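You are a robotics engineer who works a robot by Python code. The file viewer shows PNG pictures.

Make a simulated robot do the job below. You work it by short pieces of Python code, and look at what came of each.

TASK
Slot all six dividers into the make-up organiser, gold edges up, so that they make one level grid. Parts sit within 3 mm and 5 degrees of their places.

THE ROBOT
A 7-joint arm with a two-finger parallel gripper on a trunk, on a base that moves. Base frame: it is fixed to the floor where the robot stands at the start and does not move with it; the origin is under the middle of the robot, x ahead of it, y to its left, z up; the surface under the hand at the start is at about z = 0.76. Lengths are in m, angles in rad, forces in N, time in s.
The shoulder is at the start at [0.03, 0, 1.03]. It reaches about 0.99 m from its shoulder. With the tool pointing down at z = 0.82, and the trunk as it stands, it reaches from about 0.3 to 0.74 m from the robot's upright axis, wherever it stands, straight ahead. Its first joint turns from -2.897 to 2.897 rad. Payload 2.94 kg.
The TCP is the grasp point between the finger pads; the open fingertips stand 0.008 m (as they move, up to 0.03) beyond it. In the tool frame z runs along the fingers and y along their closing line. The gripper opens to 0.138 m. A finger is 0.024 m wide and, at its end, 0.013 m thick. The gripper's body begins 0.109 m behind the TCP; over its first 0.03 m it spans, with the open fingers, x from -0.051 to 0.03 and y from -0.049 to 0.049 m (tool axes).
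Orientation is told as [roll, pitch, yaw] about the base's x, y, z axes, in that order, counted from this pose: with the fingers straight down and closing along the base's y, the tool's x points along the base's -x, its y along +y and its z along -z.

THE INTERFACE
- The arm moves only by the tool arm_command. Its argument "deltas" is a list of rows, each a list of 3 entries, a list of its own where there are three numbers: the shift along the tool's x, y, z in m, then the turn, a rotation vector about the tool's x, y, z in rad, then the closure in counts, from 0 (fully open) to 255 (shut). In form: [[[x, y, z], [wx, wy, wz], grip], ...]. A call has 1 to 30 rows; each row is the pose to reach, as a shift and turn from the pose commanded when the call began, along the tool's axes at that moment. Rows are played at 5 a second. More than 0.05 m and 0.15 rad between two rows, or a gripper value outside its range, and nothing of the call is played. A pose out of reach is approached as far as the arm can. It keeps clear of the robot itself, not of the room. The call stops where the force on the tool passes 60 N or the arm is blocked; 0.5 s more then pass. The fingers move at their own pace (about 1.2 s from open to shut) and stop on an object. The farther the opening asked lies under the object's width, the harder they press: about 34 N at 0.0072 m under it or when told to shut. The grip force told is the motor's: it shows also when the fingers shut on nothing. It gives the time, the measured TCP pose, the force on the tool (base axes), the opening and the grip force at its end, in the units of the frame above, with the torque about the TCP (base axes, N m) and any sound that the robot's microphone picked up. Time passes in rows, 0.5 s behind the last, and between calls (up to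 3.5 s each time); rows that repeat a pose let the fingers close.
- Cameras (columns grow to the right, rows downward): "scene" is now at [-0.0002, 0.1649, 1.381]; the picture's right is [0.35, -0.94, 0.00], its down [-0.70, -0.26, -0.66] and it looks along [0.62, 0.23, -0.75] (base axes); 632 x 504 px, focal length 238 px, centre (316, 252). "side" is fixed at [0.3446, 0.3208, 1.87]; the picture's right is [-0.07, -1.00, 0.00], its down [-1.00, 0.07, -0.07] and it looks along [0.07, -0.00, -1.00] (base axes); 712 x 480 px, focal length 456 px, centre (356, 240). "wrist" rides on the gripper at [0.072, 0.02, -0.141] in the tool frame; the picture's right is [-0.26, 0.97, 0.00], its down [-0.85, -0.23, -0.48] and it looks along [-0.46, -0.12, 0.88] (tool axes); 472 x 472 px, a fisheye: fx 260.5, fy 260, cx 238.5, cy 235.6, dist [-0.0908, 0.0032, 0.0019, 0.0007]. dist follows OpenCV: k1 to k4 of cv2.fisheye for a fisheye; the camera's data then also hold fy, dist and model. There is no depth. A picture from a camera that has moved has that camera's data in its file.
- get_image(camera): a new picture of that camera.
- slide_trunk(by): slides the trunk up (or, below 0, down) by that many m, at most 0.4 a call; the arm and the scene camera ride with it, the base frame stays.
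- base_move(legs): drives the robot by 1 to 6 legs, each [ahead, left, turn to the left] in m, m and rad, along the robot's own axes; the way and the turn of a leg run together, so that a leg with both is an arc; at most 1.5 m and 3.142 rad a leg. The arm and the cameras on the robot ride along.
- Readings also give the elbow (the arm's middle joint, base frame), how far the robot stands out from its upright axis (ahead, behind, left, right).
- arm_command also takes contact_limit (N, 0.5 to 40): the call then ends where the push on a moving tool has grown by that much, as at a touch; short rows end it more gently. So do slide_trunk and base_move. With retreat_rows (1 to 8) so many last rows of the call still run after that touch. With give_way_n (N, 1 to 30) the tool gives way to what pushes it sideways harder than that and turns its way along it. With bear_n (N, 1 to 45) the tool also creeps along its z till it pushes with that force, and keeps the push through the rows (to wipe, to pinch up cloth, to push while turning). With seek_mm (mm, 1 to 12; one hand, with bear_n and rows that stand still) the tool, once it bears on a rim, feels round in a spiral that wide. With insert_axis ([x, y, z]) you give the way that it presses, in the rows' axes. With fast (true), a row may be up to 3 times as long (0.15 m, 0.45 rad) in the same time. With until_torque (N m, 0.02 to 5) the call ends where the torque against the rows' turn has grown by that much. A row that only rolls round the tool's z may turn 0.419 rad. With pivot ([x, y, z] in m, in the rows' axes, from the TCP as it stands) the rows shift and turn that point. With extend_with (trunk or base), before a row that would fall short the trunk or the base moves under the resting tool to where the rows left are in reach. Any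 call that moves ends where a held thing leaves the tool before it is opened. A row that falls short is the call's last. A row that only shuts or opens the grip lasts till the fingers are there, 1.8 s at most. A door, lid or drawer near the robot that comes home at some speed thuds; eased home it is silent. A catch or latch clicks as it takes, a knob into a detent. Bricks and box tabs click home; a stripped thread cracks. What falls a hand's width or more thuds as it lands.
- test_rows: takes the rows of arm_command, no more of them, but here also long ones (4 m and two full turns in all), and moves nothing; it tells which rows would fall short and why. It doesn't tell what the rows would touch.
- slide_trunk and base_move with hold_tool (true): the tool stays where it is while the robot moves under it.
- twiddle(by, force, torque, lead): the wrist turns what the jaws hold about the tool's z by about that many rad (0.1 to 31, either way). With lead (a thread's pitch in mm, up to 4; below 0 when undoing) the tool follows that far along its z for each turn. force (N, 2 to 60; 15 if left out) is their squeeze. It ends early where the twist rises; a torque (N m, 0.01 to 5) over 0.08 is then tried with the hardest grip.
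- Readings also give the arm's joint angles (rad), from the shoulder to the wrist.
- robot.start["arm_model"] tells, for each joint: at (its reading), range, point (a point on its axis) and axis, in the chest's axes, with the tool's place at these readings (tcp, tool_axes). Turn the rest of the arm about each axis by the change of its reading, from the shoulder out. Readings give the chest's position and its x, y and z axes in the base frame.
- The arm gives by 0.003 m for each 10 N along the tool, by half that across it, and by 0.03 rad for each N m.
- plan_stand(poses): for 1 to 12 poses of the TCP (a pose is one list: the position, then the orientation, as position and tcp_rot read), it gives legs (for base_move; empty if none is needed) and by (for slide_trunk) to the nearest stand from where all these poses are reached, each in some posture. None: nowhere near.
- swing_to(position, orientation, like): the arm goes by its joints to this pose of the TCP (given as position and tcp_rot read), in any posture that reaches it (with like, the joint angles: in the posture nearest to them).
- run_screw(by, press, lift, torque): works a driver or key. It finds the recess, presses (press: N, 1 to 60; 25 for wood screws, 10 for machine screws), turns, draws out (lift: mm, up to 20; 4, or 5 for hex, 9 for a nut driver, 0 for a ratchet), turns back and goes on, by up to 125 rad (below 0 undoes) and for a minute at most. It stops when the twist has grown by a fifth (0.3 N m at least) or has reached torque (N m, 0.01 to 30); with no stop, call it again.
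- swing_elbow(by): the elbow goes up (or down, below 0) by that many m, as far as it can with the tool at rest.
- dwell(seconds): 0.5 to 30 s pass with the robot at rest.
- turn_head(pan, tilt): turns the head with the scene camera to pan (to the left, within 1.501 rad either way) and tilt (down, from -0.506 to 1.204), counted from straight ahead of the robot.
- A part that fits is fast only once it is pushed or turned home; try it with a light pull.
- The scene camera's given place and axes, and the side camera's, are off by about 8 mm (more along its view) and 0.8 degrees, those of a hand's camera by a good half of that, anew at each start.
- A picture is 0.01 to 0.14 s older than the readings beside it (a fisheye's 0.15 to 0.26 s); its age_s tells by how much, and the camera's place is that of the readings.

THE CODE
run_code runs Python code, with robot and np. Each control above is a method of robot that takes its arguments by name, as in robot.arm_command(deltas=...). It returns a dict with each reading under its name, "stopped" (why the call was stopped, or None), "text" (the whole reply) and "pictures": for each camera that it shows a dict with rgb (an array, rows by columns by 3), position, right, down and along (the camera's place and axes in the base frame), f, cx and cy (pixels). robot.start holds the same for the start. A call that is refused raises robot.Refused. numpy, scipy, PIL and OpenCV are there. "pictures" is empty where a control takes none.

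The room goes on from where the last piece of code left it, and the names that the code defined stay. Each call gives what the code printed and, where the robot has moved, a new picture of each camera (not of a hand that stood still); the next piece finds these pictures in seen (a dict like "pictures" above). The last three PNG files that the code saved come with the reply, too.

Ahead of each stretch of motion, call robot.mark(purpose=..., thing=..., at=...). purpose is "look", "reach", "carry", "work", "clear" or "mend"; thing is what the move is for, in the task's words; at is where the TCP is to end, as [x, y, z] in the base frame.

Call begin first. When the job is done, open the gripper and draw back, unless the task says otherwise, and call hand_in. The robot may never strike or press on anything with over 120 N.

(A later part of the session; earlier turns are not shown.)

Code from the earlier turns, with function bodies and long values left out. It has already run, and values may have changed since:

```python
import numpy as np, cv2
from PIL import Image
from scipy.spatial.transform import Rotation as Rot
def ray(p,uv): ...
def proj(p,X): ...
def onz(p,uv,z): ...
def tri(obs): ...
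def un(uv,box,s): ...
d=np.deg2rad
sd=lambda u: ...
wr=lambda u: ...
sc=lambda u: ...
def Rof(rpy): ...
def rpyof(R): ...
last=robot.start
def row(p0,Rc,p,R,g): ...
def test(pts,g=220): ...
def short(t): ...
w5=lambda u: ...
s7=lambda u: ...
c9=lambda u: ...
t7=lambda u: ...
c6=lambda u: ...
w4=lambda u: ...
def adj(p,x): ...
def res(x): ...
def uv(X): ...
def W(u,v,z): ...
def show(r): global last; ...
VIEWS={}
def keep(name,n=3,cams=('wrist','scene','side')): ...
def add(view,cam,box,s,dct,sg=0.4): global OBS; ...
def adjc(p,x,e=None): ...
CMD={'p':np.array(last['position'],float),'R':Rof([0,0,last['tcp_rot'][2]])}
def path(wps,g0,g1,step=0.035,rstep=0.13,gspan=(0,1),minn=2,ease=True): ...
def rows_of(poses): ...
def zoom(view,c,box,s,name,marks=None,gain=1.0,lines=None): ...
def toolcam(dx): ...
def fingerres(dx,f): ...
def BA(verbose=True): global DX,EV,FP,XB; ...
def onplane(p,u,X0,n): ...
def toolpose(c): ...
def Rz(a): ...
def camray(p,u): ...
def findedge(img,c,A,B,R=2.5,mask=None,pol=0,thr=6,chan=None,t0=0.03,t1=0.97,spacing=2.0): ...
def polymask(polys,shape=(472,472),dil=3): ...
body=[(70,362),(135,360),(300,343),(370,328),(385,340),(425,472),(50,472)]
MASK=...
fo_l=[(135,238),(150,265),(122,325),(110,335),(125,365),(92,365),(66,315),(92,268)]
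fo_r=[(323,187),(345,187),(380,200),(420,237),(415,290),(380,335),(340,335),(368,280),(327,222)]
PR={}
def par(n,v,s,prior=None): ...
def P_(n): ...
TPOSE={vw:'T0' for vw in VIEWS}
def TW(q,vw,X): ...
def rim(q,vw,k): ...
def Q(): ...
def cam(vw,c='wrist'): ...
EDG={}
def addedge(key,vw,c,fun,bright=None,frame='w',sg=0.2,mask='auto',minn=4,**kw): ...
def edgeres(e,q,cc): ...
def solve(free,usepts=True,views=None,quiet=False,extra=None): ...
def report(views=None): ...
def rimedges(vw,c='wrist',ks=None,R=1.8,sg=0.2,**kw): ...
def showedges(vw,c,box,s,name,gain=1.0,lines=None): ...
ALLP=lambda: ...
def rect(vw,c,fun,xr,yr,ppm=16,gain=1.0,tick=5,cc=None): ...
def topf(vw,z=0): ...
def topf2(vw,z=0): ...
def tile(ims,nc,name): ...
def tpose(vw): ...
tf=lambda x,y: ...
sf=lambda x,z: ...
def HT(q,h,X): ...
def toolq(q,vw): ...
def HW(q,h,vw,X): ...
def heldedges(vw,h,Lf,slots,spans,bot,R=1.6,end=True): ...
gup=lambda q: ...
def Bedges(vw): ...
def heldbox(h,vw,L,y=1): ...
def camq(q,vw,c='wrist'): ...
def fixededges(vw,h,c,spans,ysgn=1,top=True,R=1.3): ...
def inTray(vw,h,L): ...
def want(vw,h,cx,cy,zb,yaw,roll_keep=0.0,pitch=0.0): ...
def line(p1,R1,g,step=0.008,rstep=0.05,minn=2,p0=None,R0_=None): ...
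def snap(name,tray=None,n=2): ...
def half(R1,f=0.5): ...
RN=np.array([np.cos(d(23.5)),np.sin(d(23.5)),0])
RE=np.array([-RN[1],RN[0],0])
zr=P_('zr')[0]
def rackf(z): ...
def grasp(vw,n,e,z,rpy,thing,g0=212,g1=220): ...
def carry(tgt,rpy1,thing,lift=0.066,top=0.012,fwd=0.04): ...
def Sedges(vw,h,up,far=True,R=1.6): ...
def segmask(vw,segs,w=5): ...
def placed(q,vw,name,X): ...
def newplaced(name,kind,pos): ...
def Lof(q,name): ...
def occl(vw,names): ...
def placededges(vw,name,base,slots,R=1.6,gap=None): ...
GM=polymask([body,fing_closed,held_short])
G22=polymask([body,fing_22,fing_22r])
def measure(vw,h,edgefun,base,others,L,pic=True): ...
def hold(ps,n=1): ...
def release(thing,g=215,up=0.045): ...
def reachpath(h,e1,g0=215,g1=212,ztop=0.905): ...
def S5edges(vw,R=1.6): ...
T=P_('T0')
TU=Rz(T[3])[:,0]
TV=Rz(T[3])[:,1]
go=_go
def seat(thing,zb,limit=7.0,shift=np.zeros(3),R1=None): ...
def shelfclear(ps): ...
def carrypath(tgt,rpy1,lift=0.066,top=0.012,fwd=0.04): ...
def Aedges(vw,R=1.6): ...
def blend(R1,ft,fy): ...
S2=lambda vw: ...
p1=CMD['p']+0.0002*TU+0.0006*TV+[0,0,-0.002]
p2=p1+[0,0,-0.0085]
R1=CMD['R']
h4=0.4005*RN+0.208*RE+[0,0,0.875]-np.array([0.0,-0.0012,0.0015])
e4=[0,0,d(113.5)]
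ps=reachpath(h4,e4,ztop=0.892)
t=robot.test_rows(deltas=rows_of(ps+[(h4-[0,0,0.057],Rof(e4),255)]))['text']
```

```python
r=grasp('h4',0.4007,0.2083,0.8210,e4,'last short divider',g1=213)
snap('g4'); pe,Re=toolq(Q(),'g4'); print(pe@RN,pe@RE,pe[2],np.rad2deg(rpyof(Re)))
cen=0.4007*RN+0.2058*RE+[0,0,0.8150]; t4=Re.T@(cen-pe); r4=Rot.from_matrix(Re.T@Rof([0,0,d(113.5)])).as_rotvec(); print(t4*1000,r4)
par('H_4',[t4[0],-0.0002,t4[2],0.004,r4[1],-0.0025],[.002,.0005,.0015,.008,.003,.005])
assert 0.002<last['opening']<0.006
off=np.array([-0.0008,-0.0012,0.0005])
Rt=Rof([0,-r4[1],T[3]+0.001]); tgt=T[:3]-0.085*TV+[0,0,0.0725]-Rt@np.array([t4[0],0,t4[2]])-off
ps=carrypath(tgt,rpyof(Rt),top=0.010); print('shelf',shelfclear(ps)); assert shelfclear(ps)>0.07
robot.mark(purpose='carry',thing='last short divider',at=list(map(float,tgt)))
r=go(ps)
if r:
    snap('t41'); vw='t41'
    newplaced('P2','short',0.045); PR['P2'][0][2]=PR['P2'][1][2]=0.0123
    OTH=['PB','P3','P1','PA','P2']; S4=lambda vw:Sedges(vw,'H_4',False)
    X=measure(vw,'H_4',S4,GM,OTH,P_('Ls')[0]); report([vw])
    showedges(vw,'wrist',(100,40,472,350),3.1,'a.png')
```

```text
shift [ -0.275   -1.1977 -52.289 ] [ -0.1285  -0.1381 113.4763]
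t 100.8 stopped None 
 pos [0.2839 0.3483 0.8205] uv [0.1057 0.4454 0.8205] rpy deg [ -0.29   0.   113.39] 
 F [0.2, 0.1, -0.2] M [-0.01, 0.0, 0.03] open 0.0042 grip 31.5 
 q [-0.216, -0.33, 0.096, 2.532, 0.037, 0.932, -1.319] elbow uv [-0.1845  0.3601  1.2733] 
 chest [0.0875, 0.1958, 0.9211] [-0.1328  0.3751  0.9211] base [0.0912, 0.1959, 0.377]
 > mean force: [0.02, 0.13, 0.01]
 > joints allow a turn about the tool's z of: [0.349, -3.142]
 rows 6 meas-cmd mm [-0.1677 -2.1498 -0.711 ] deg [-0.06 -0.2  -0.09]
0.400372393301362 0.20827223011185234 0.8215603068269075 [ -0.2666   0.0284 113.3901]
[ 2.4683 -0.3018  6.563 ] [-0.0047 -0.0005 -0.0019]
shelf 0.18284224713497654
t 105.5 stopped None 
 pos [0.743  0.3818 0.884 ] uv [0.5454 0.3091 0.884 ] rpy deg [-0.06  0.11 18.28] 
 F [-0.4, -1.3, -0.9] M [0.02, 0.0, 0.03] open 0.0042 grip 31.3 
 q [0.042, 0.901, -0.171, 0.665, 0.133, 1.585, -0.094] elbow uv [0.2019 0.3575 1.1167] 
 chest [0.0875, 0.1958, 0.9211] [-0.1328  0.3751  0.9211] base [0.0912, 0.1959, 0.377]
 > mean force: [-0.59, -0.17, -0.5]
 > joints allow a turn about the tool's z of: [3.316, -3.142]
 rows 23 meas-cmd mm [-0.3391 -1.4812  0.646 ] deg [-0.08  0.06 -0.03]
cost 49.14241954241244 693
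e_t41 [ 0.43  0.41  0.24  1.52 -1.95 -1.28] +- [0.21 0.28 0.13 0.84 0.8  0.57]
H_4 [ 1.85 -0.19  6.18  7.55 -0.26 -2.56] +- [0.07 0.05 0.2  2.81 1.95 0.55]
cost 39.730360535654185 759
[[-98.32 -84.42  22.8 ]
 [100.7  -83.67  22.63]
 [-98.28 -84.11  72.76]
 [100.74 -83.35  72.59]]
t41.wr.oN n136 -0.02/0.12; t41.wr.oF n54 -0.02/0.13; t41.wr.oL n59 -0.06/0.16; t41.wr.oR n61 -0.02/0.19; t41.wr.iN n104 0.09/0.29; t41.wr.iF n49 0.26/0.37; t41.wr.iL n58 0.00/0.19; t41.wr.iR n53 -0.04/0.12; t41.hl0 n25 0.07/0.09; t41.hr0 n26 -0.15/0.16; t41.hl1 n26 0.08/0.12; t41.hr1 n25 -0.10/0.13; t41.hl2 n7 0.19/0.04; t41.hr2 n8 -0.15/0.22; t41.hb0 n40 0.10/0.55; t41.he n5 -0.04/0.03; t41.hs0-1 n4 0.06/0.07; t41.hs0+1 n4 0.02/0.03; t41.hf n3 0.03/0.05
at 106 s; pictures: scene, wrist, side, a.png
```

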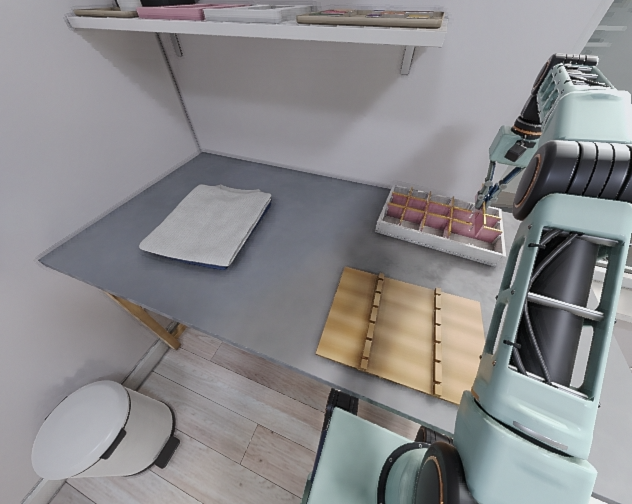

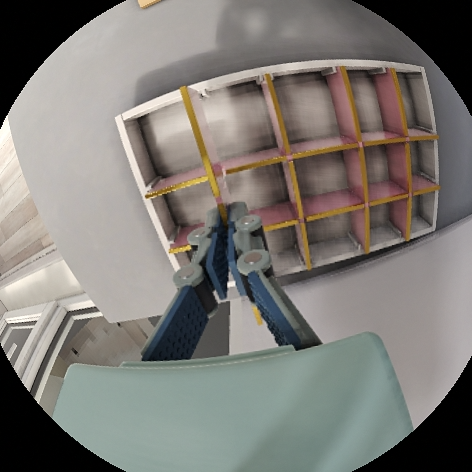

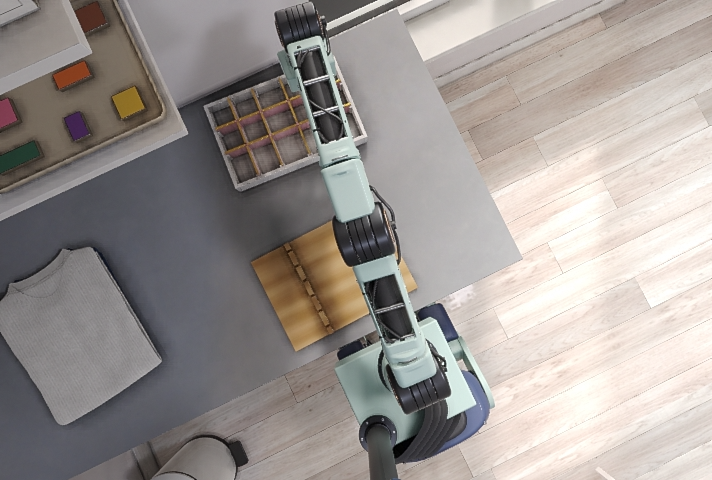

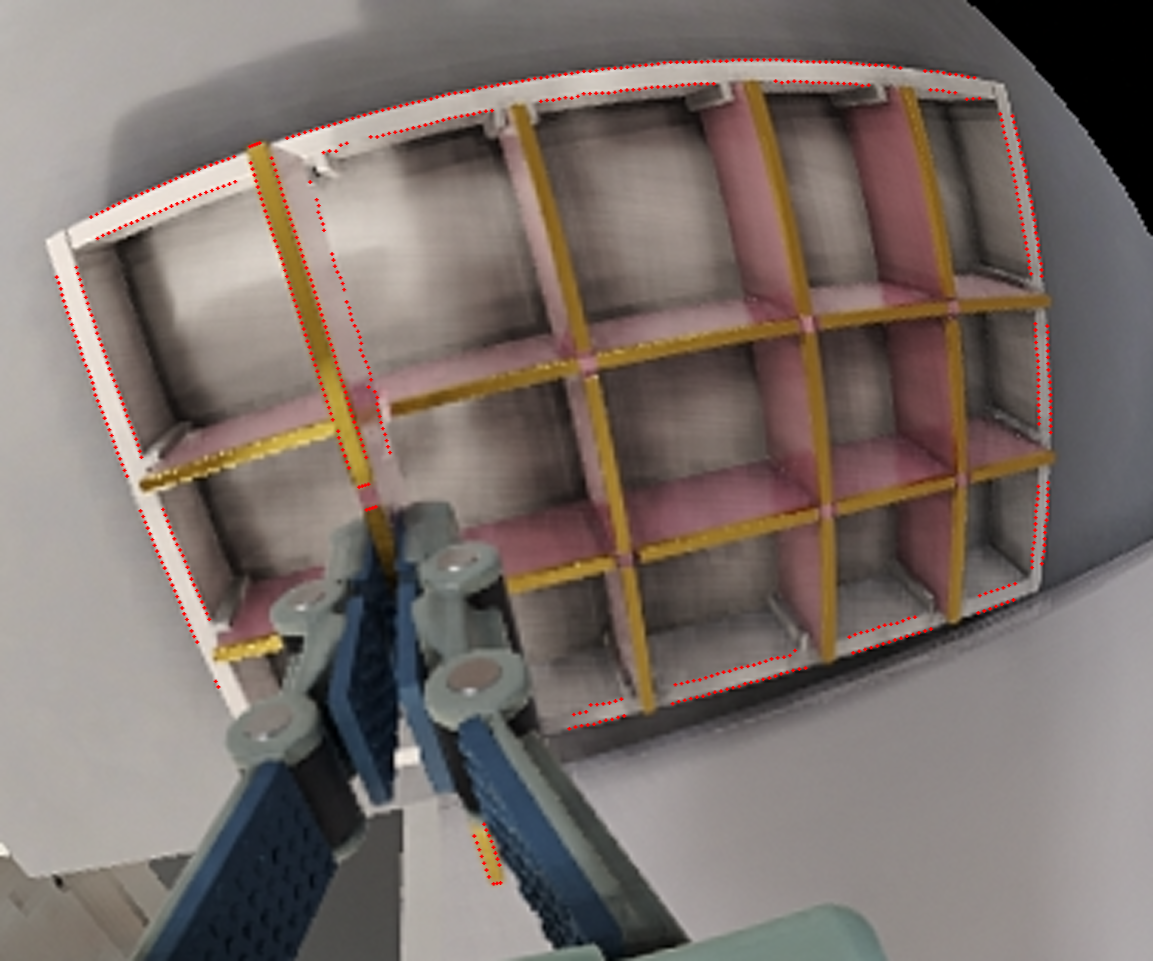

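```python
p1,R1=want('t41','H_4',0.0002,-0.0850,0.017,0.0); R1=blend(R1,0.3,0.7); p2=p1-[0,0,0.0135]
robot.mark(purpose='carry',thing='last short divider',at=list(map(float,p2-[0,0,0.04])))
r=go(hold(line(p1,R1,255,minn=1)+line(p2,R1,255,step=0.0035,p0=p1,R0_=R1),2),contact_limit=4.0); snap('t42')
X=measure('t42','H_4',S4,GM,OTH,P_('Ls')[0])
```

```text
t 107.2 stopped None 
 pos [0.743  0.3801 0.8634] uv [0.5448 0.3075 0.8634] rpy deg [-0.06  0.11 18.33] 
 F [-0.9, 0.0, -0.6] M [0.0, -0.01, 0.0] open 0.0042 grip 31.7 
 q [0.038, 0.888, -0.171, 0.747, 0.131, 1.518, -0.101] elbow uv [0.1984 0.3585 1.1205] 
 chest [0.0875, 0.1958, 0.9211] [-0.1328  0.3751  0.9211] base [0.0912, 0.1959, 0.377]
 > mean force: [0.19, -0.23, -0.22]
 > joints allow a turn about the tool's z of: [3.316, -3.142]
 rows 7 meas-cmd mm [ 0.2346 -1.6059 -0.7461] deg [-0.19  0.04  0.18]
cost 40.434777162710645 796
e_t42 [-0.22  0.11  0.35  0.52 -0.94 -0.26] +- [0.19 0.26 0.13 0.84 0.78 0.56]
H_4 [ 1.76 -0.22  6.29  4.98 -0.72 -2.61] +- [0.07 0.05 0.2  2.66 1.95 0.55]
cost 39.00845528941705 794
[[-99.37 -86.32   2.32]
 [ 99.65 -85.47   2.03]
 [-99.3  -86.24  52.29]
 [ 99.72 -85.39  52.  ]]
at 107 s; pictures: scene, wrist, side
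```

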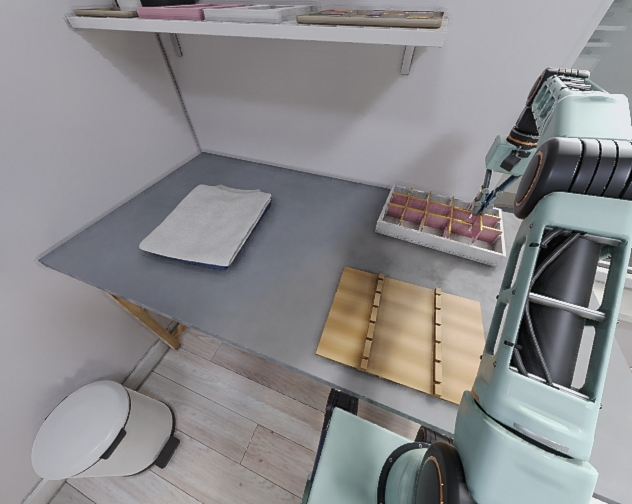

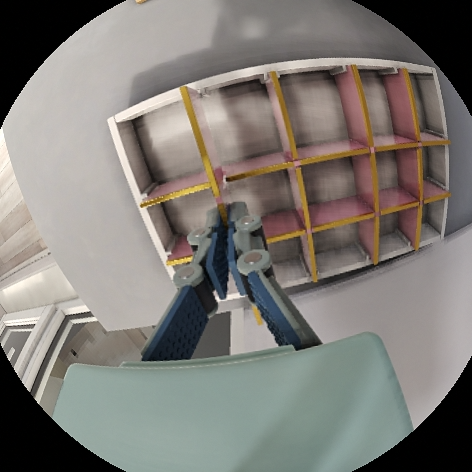

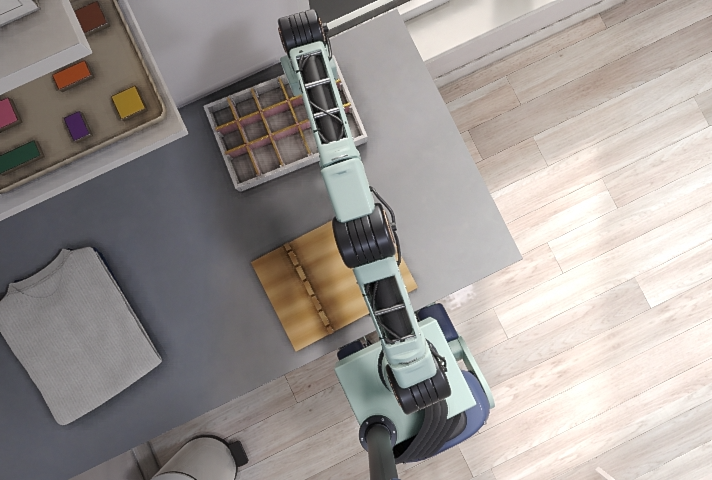

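```python
p1=CMD['p']+0.00065*TV; R1=Rz(d(-0.08))@CMD['R']
r=go(hold(line(p1,R1,255,minn=1),1),contact_limit=4.0); snap('t43')
X=measure('t43','H_4',S4,GM,OTH,P_('Ls')[0])
if np.abs(X[:2,1]+85.2).max()<0.65 and abs(X[:2,0].mean())<0.7:
    r=go(hold(line(CMD['p']+[0,0,-0.009],CMD['R'],255,step=0.0022),1),contact_limit=4.0); snap('t44')
    X=measure('t44','H_4',S4,GM,OTH,P_('Ls')[0])
```

```text
t 107.8 stopped None 
 pos [0.743  0.3801 0.8636] uv [0.5448 0.3075 0.8636] rpy deg [-0.06  0.11 18.33] 
 F [0.4, 0.8, -1.0] M [0.02, 0.01, -0.01] open 0.0042 grip 31.5 
 q [0.04, 0.888, -0.171, 0.747, 0.131, 1.518, -0.101] elbow uv [0.1984 0.3585 1.1205] 
 chest [0.0875, 0.1958, 0.9211] [-0.1328  0.3751  0.9211] base [0.0912, 0.1959, 0.377]
 > joints allow a turn about the tool's z of: [3.316, -3.142]
 rows 2 meas-cmd mm [ 0.4382 -2.2232 -0.5461] deg [-0.19  0.04  0.26]
cost 37.630318445446235 794
e_t43 [-0.11  0.11  0.34  0.58 -0.88 -0.36] +- [0.19 0.26 0.13 0.84 0.77 0.56]
H_4 [ 1.78 -0.22  6.32  6.09 -0.71 -2.59] +- [0.07 0.05 0.2  2.57 1.95 0.55]
cost 37.20424889731663 798
[[-99.23 -86.38   2.38]
 [ 99.78 -85.58   2.14]
 [-99.18 -86.26  52.34]
 [ 99.84 -85.45  52.1 ]]
at 108 s; pictures: scene, wrist, side
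```

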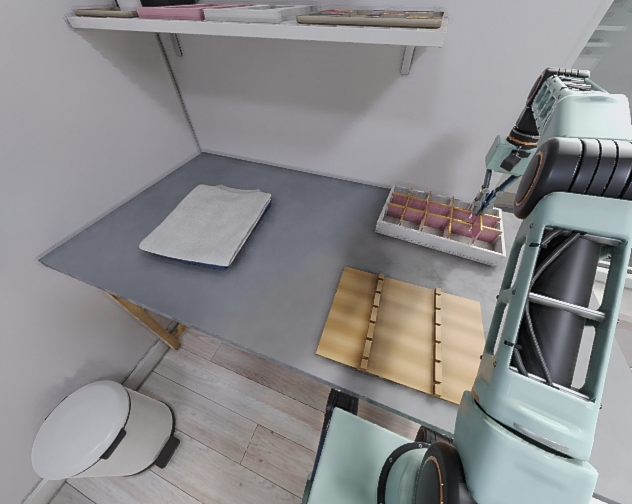

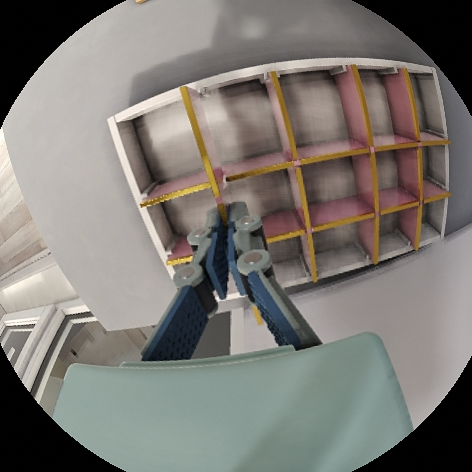

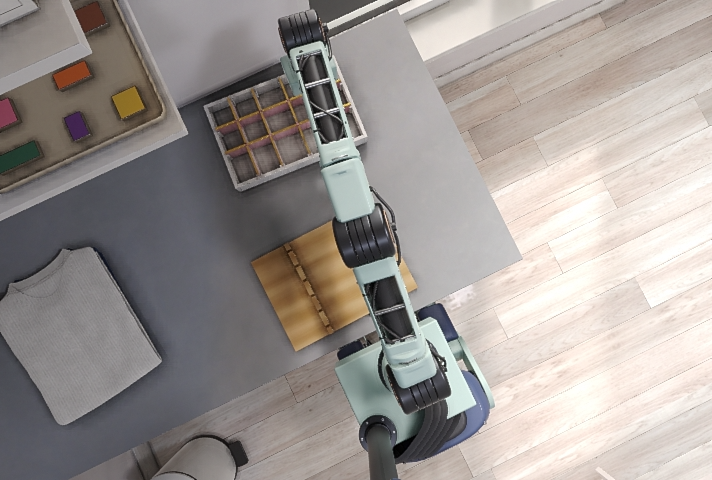

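```python
p1=CMD['p']+0.0005*TV+[0,0,-0.0008]; R1=CMD['R']
r=go(hold(line(p1,R1,255,minn=1),2),contact_limit=4.0); snap('t43')
X=measure('t43','H_4',S4,GM,OTH,P_('Ls')[0])
if np.abs(X[:2,1]+85.2).max()<0.7 and abs(X[:2,0].mean())<0.7:
    r=go(hold(line(CMD['p']+[0,0,-0.0085],CMD['R'],255,step=0.0022),1),contact_limit=4.0); snap('t44')
    X=measure('t44','H_4',S4,GM,OTH,P_('Ls')[0])
```

```text
t 108.5 stopped None 
 pos [0.7424 0.382  0.862 ] uv [0.5449 0.3095 0.862 ] rpy deg [-0.06  0.11 18.33] 
 F [0.3, -0.4, -0.6] M [0.02, 0.02, 0.0] open 0.0042 grip 31.7 
 q [0.037, 0.887, -0.171, 0.754, 0.131, 1.511, -0.099] elbow uv [0.1984 0.3585 1.1205] 
 chest [0.0875, 0.1958, 0.9211] [-0.1328  0.3751  0.9211] base [0.0912, 0.1959, 0.377]
 > mean force: [0.13, 0.28, -0.48]
 > joints allow a turn about the tool's z of: [3.316, -3.142]
 rows 3 meas-cmd mm [-0.0052 -0.798  -1.3461] deg [-0.19  0.04  0.26]
cost 40.35161406168736 798
e_t43 [-0.35 -0.01  0.41  1.12 -0.9  -1.95] +- [0.19 0.27 0.13 0.84 0.77 0.57]
H_4 [ 1.76 -0.22  6.37  6.69 -1.01 -2.71] +- [0.07 0.05 0.2  2.51 1.95 0.55]
cost 39.04672986933966 802
[[-99.37 -85.37   1.41]
 [ 99.64 -84.47   1.23]
 [-99.33 -85.1   51.38]
 [ 99.69 -84.21  51.2 ]]
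at 109 s; pictures: scene, wrist, side
```

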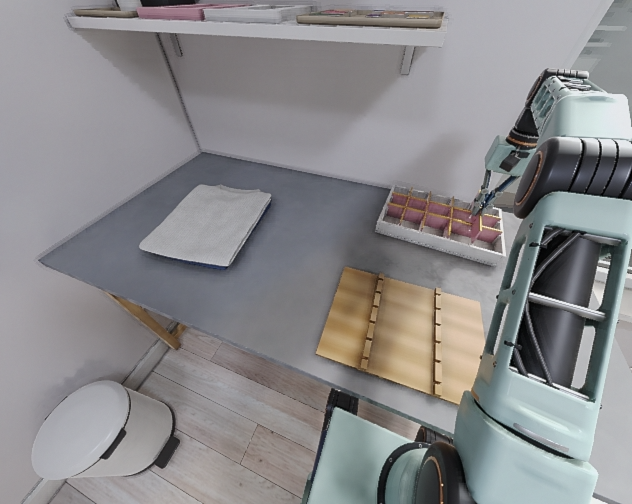

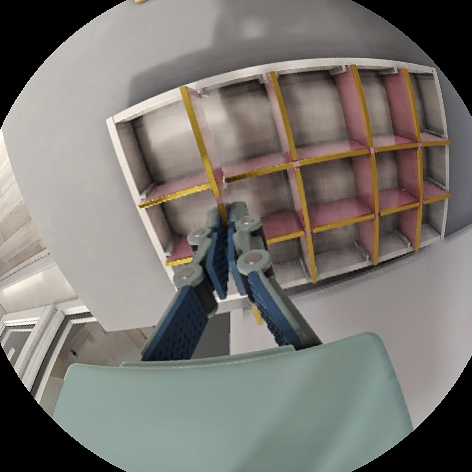

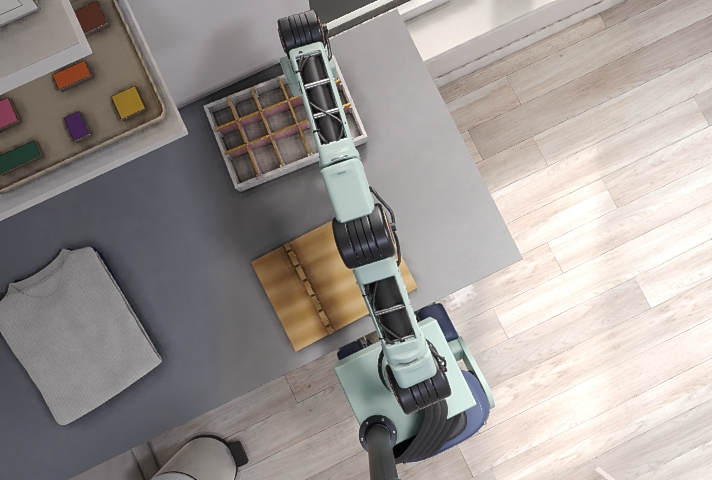

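```python
r=go(hold(line(CMD['p']+[0,0,-0.008],CMD['R'],255,step=0.002),1),contact_limit=4.0); snap('t44')
X=measure('t44','H_4',S4,GM,OTH,P_('Ls')[0])
```

```text
t 110.0 stopped None 
 pos [0.7422 0.3807 0.8559] uv [0.5442 0.3084 0.8559] rpy deg [-0.17  0.11 18.28] 
 F [0.6, -0.4, -1.2] M [0.01, 0.01, -0.01] open 0.0042 grip 32.0 
 q [0.037, 0.887, -0.171, 0.771, 0.131, 1.494, -0.099] elbow uv [0.1989 0.361  1.1233] 
 chest [0.0875, 0.1958, 0.9211] [-0.1328  0.3751  0.9211] base [0.0912, 0.1959, 0.377]
 > joints allow a turn about the tool's z of: [3.316, -3.142]
 rows 6 meas-cmd mm [-0.2052 -2.098   0.5539] deg [-0.3   0.01  0.2 ]
cost 50.590250921033594 778
e_t44 [ 0.54  0.55 -0.42  1.25 -3.08 -0.67] +- [0.18 0.26 0.13 0.83 0.77 0.55]
H_4 [ 1.77 -0.24  6.34  5.61 -0.75 -2.02] +- [0.07 0.05 0.2  2.52 1.95 0.54]
cost 40.36599401132636 806
[[-99.37 -85.7   -4.84]
 [ 99.65 -85.34  -5.07]
 [-99.31 -85.48  45.12]
 [ 99.71 -85.12  44.9 ]]
at 110 s; pictures: scene, wrist, side
```

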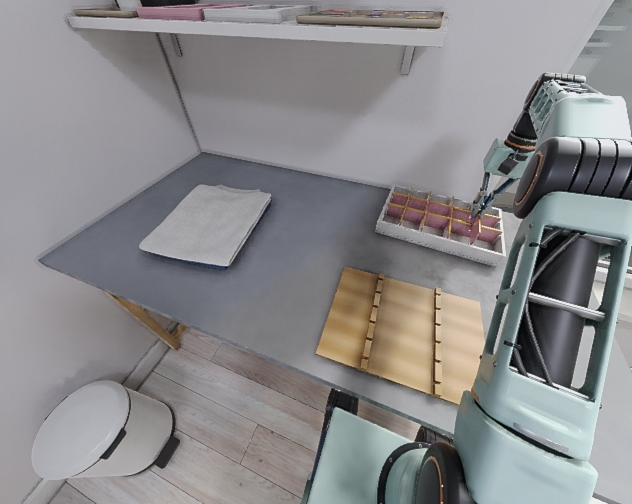

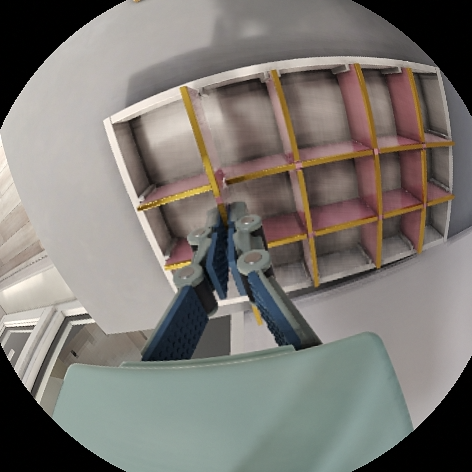

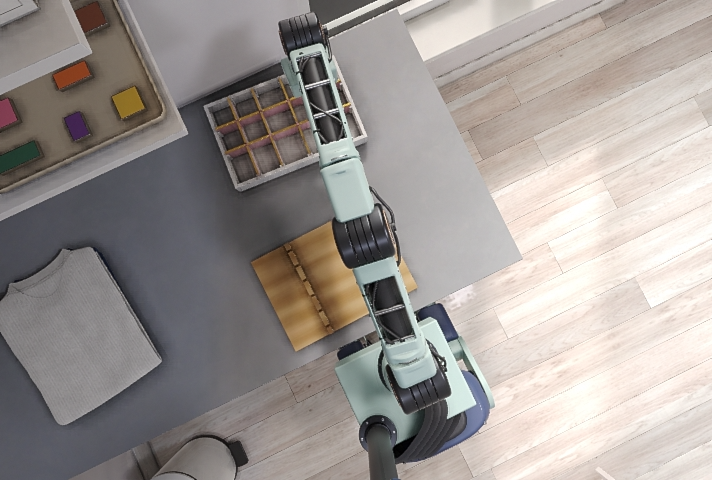

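```python
r=seat('last short divider',-0.005,shift=0.0002*TV); snap('t45')
X=measure('t45','H_4',S4,GM,OTH,P_('Ls')[0])
zoom('t45','wrist',(70,30,472,360),2.8,'a.png',None,1.1)
```

```text
t 112.8 stopped stopped in row 12: the force on the tool changed by as much as was asked; the commanded pose now lies on the row's line, as far along as the tool got 
 pos [0.7414 0.3808 0.8233] uv [0.5435 0.3088 0.8233] rpy deg [ 0.    0.   18.22] 
 F [0.4, -1.1, 0.1] M [0.01, -0.1, -0.09] open 0.0042 grip 31.2 
 q [0.031, 0.888, -0.168, 0.864, 0.131, 1.4, -0.103] elbow uv [0.1971 0.3573 1.1242] 
 chest [0.0874, 0.1958, 0.921] [-0.1329  0.3751  0.921 ] base [0.0912, 0.1959, 0.377]
 > joints allow a turn about the tool's z of: [3.316, -3.142]
 > stopped in row 12: the force on the tool changed by as much as was asked; the commanded pose now lies on the row's line, as far along as the tool got
 rows 12 meas-cmd mm [0. 0. 0.] deg [0. 0. 0.]
cost 35.977868424229605 813
e_t45 [-0.12  0.49  0.23 -0.08 -2.09 -0.08] +- [0.16 0.22 0.13 0.72 0.82 0.53]
H_4 [ 1.77 -0.24  6.26  9.27 -2.48 -0.64] +- [0.07 0.05 0.2  2.54 1.98 0.53]
cost 35.36443611143415 819
[[-99.36 -85.4  -38.34]
 [ 99.66 -85.52 -37.88]
 [-99.48 -85.01  11.62]
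 [ 99.54 -85.13  12.08]]
at 113 s; pictures: scene, wrist, side, a.png
```

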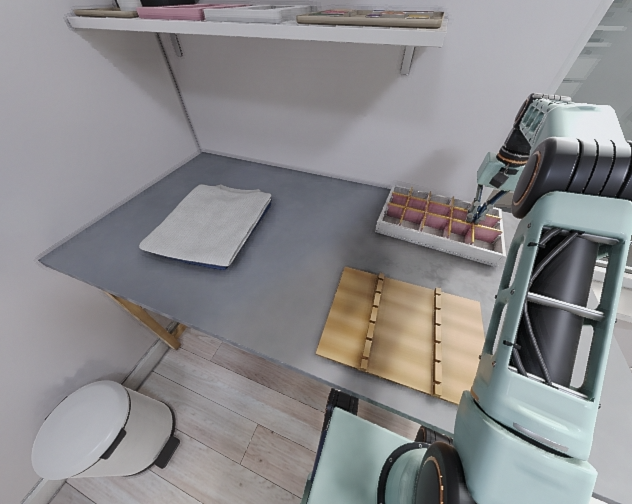

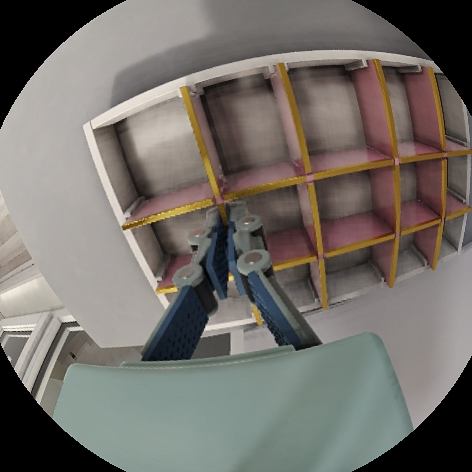

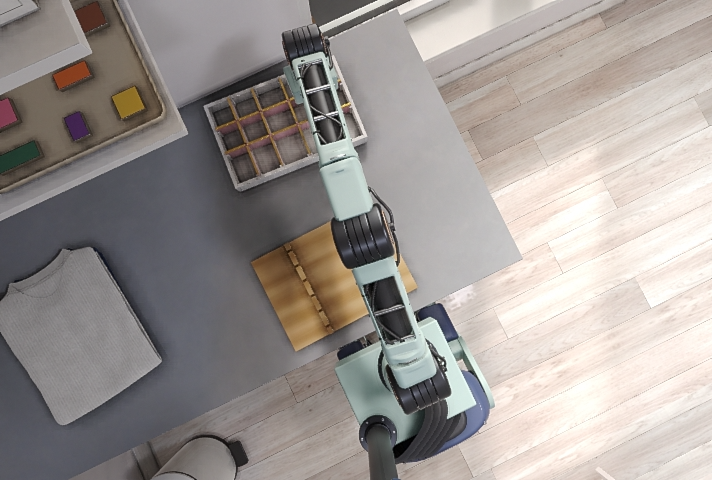

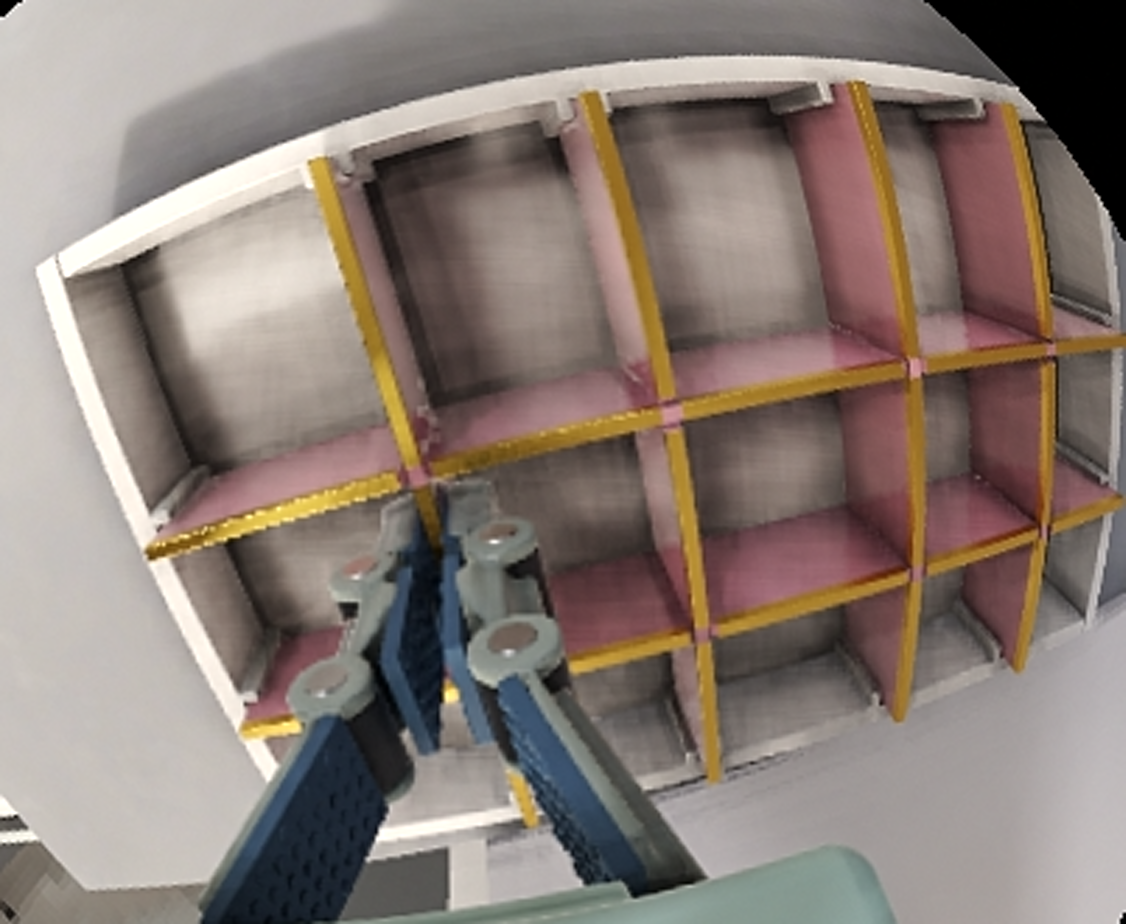

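```python
r=release('last short divider',up=0.045); snap('r4')
p0=CMD['p'].copy(); e0=rpyof(CMD['R']); end=W(0.34,0.30,1.0)
robot.mark(purpose='clear',thing='make-up organiser',at=list(map(float,end)))
r=go(hold(path([(p0-0.05*TU+[0,0,0.05],e0),(end,e0)],215,0,step=0.04,gspan=(0.2,1)),2)); snap('end',n=4)
zoom('end','wrist',(110,150,400,350),4,'a.png',None,1.05)
zoom('end','side',(195,48,378,198),6,'b.png')
zoom('end','scene',(365,170,520,280),7,'c.png')
```

```text
t 114.3 stopped None 
 pos [0.7412 0.3819 0.867 ] uv [0.5437 0.3099 0.867 ] rpy deg [-0.11  0.   18.22] 
 F [-0.3, -0.2, 0.6] M [0.01, 0.0, 0.01] open 0.0222 grip 0.0 
 q [0.038, 0.885, -0.166, 0.742, 0.127, 1.522, -0.094] elbow uv [0.1953 0.3569 1.1203] 
 chest [0.0875, 0.1958, 0.9211] [-0.1328  0.3751  0.9211] base [0.0912, 0.1959, 0.377]
 > joints allow a turn about the tool's z of: [3.316, -3.142]
 rows 4 meas-cmd mm [-1.1425 -1.088  -0.7461] deg [-0.21 -0.08  0.14]
t 116.6 stopped None 
 pos [0.5553 0.2985 1.0006] uv [0.3402 0.3    1.0006] rpy deg [-0.29  0.11 18.28] 
 F [-0.5, 0.2, 0.7] M [-0.04, 0.02, -0.02] open 0.1381 grip 0.0 
 q [0.0, 0.183, -0.197, 1.475, 0.033, 1.489, -0.141] elbow uv [-0.0035  0.368   1.2714] 
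 chest [0.0875, 0.1958, 0.9211] [-0.1328  0.3751  0.9211] base [0.0912, 0.1959, 0.377]
 > mean force: [-0.12, -0.19, -0.03]
 > joints allow a turn about the tool's z of: [3.142, -2.967]
 rows 11 meas-cmd mm [0.2041 0.1251 0.6   ] deg [-0.41 -0.03  0.2 ]
at 117 s; pictures: scene, wrist, side, a.png, b.png, c.png
```

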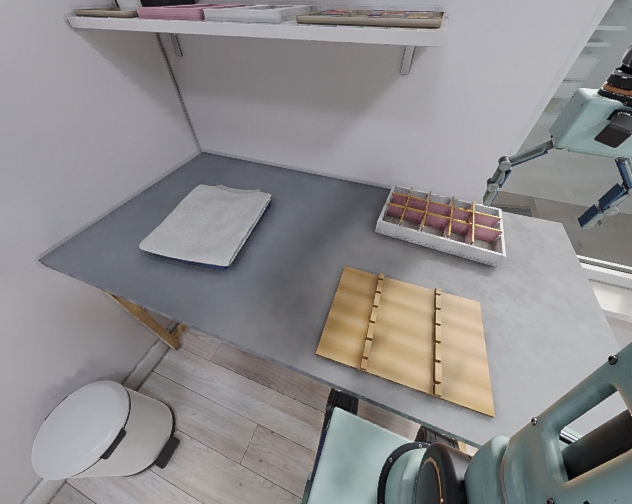

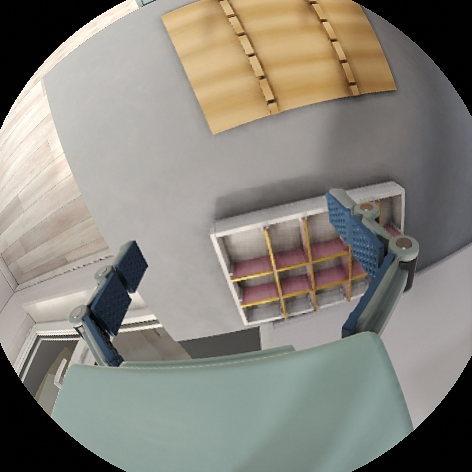

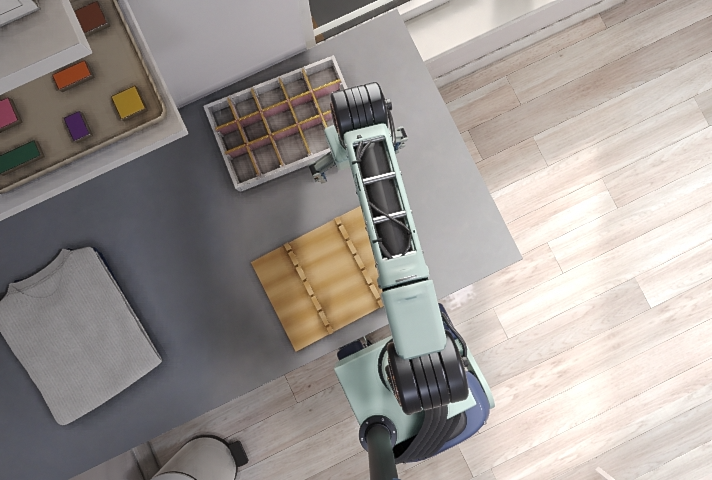

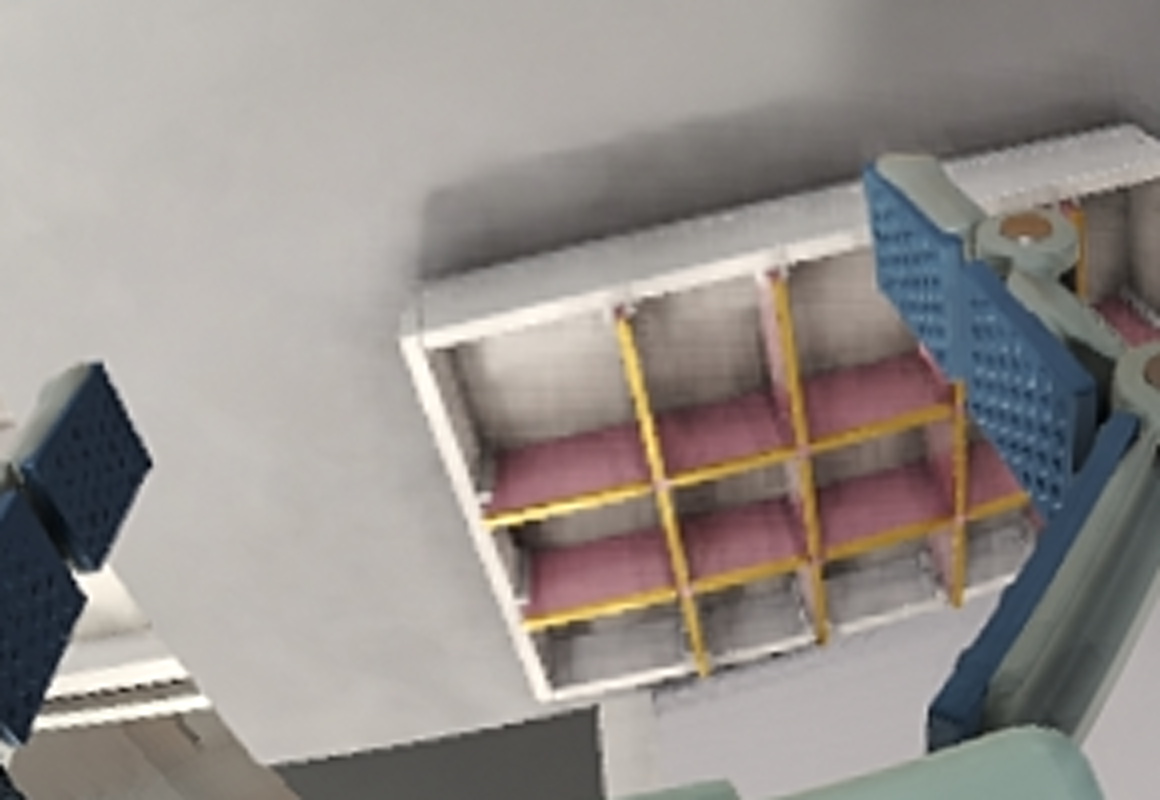

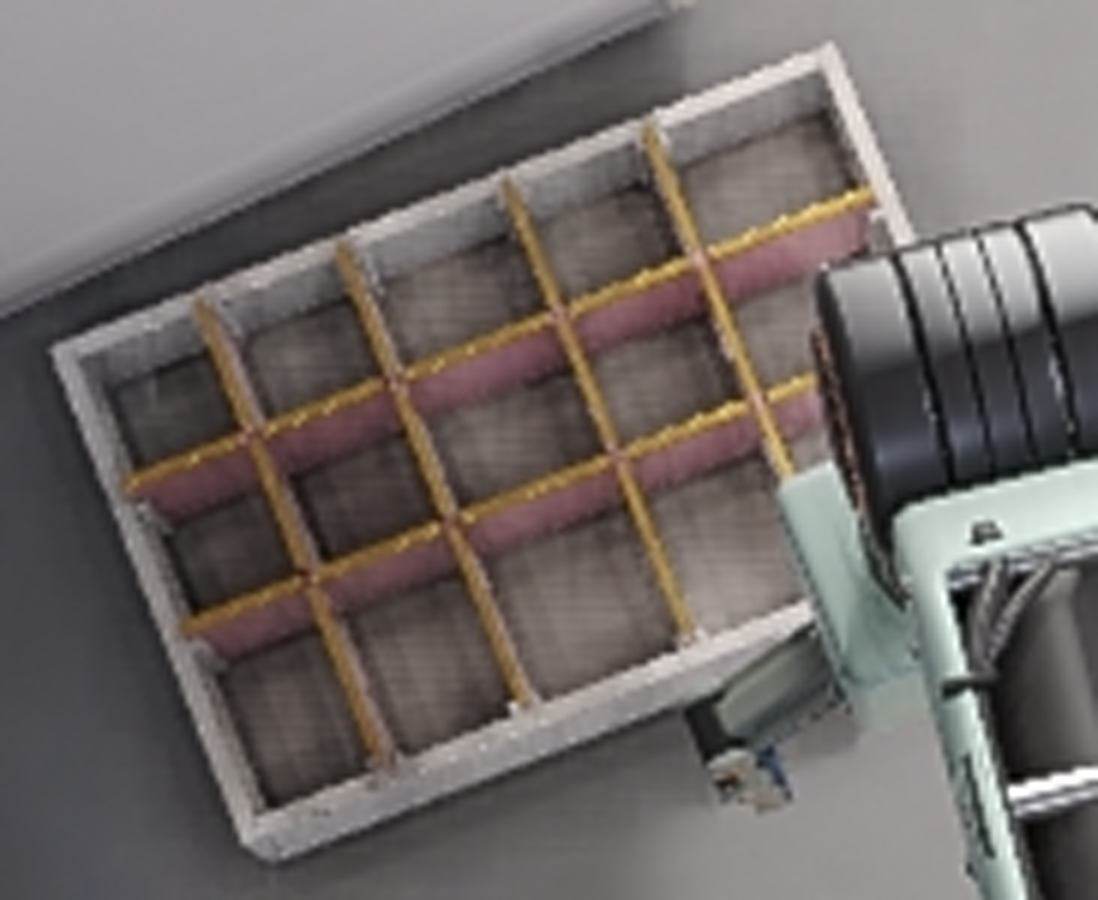

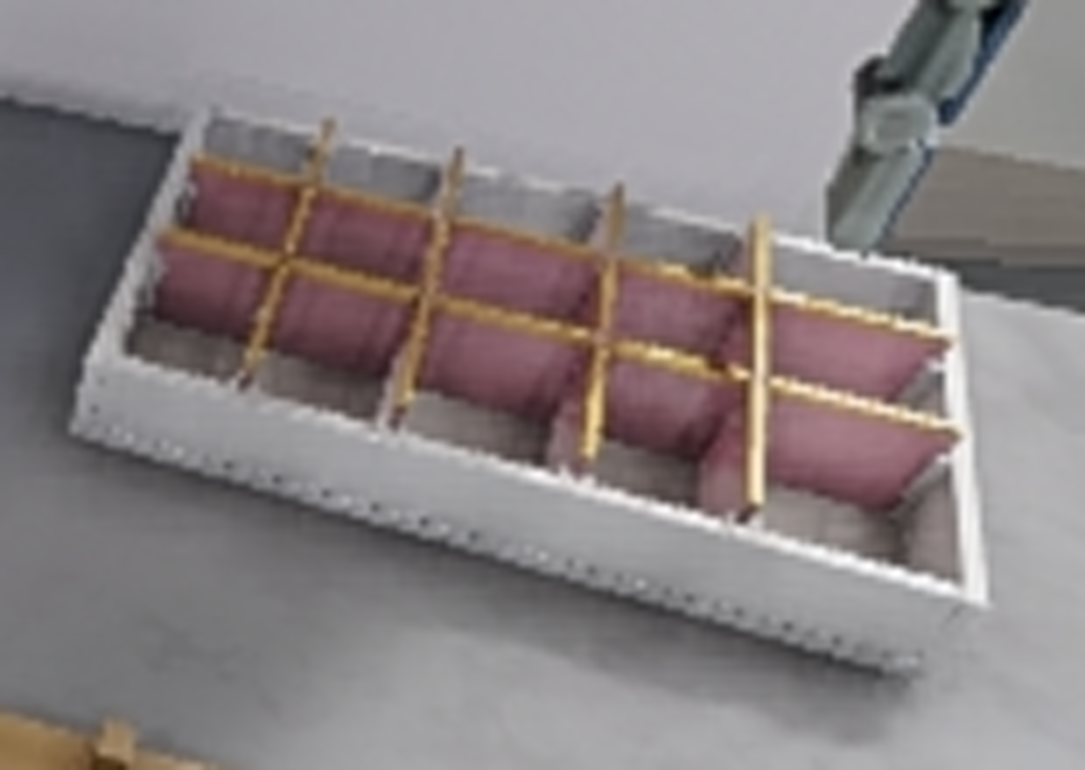

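```python
newplaced('P4','short',-0.085); PR['P4'][0][2]=PR['P4'][1][2]=0.0123
ALLD=['PB','PA','P1','P2','P3','P4']
for n in ALLD: PR[n][2]=np.array([.003,.003,.005,.002,.02,.02]); PR[n][1][2]=0.0123; PR[n][0][3]=0
ys=(-0.085,-0.025,0.045,0.105)
SL={'PB':[(y,None) for y in ys],'PA':[(y,None) for y in ys]}
for n in ALLD[2:]: SL[n]=[(-0.022,None),(0.040,None)]
bases={'t45':GM,'r4':G22,'end':polymask([body,fo_l,fo_r])}
PR['e_r4'][2]=np.array([.0015]*3+[.003]*3)
for it in range(3):
    for vw,b in bases.items():
        MASK[vw]=b|occl(vw,ALLD); rimedges(vw,R=2.2 if it==0 else 1.5)
        if it>0:
            for n in ALLD: placededges(vw,n,b,SL[n])
    for k in [k for k in EDG if k.startswith('t45.h')]: del EDG[k]
    solve(['e_'+v for v in bases]+(ALLD if it>0 else []),usepts=False,views=list(bases),quiet=it<2)
q=Q(); t=q['T0']
for n in ALLD:
    L=Lof(q,n); print(n,((placed(q,'end',n,[(-L,0,0),(L,0,0)])-t[:3])@Rz(t[3])*1000).round(1).tolist())
# did the tray or the rack move?
for vw in ('start','end'):
    par('Tchk',P_('T0'),[.02,.02,1e-5,.05]); old=TPOSE[vw]; TPOSE[vw]='Tchk'; saved=dict(EDG); EDG.clear()
    rimedges(vw,'side',ks=['oN','oF','oL','oR'],R=1.3,t0=0.05,t1=0.95); solve(['Tchk'],usepts=False,views=[vw]); TPOSE[vw]=old; EDG.clear(); EDG.update(saved)
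a=VIEWS['start']['side']['f32'];b=VIEWS['end']['side']['f32']
Image.fromarray(np.clip(np.abs(a/a.mean()*150-b/b.mean()*150)*2,0,255).astype(np.uint8)).resize((1068,720)).save('a.png')
showedges('r4','wrist',(80,40,472,340),3,'b.png')
```

```text
cost 127.31598174082211 1469
cost 316.6258154366735 4019
e_t45 [-0.14  0.4   0.19  0.1  -2.27 -0.03] +- [0.13 0.15 0.09 0.51 0.69 0.39]
e_r4 [ 0.15  0.71 -0.09  1.63 -4.72 -0.1 ] +- [0.18 0.2  0.11 0.69 0.78 0.41]
e_end [-0.36 -0.08  0.27  2.02 -3.55  0.15] +- [0.26 0.29 0.25 0.68 0.63 0.59]
PB [ 0.15  0.17 12.23  0.06 -0.21  0.25] +- [0.17 0.45 0.24 2.   3.15 2.2 ]
PA [-0.17  0.68 12.82  0.45  3.86 -0.37] +- [0.08 0.3  0.18 1.98 2.42 0.91]
P1 [ 0.35  0.16 12.36 -0.08  5.59  8.29] +- [0.29 0.32 0.35 2.   4.46 4.14]
P2 [ 0.06  0.18 12.36 -0.47  4.28  5.32] +- [0.17 0.2  0.32 1.99 4.4  2.63]
P3 [-0.09  0.13 11.78 -0.92 -2.22  0.77] +- [0.15 0.1  0.41 1.97 5.1  1.07]
P4 [-0.04 -0.14 11.86  0.45 -0.86 -2.18] +- [0.16 0.09 0.47 1.99 5.08 0.97]
cost 324.10220442137586 4011
PB [[40.2, -158.9, 12.2], [40.1, 159.3, 12.3]]
PA [[-22.2, -158.4, 13.4], [-22.1, 159.8, 12.2]]
P1 [[-99.2, 104.3, 12.9], [99.9, 106.0, 11.8]]
P2 [[-99.4, 44.7, 12.8], [99.6, 45.7, 11.9]]
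P3 [[-99.6, -24.9, 11.6], [99.4, -24.8, 12.0]]
P4 [[-99.6, -84.9, 11.8], [99.5, -85.4, 11.9]]
Tchk [713.36 462.02 804.79 317.16] +- [0.16 0.15 0.01 1.59]
cost 1.8577557423102213 202
Tchk [713.29 461.97 804.79 316.13] +- [0.17 0.16 0.01 1.79]
cost 9.80793092738782 179
at 117 s; pictures: a.png, b.png
```

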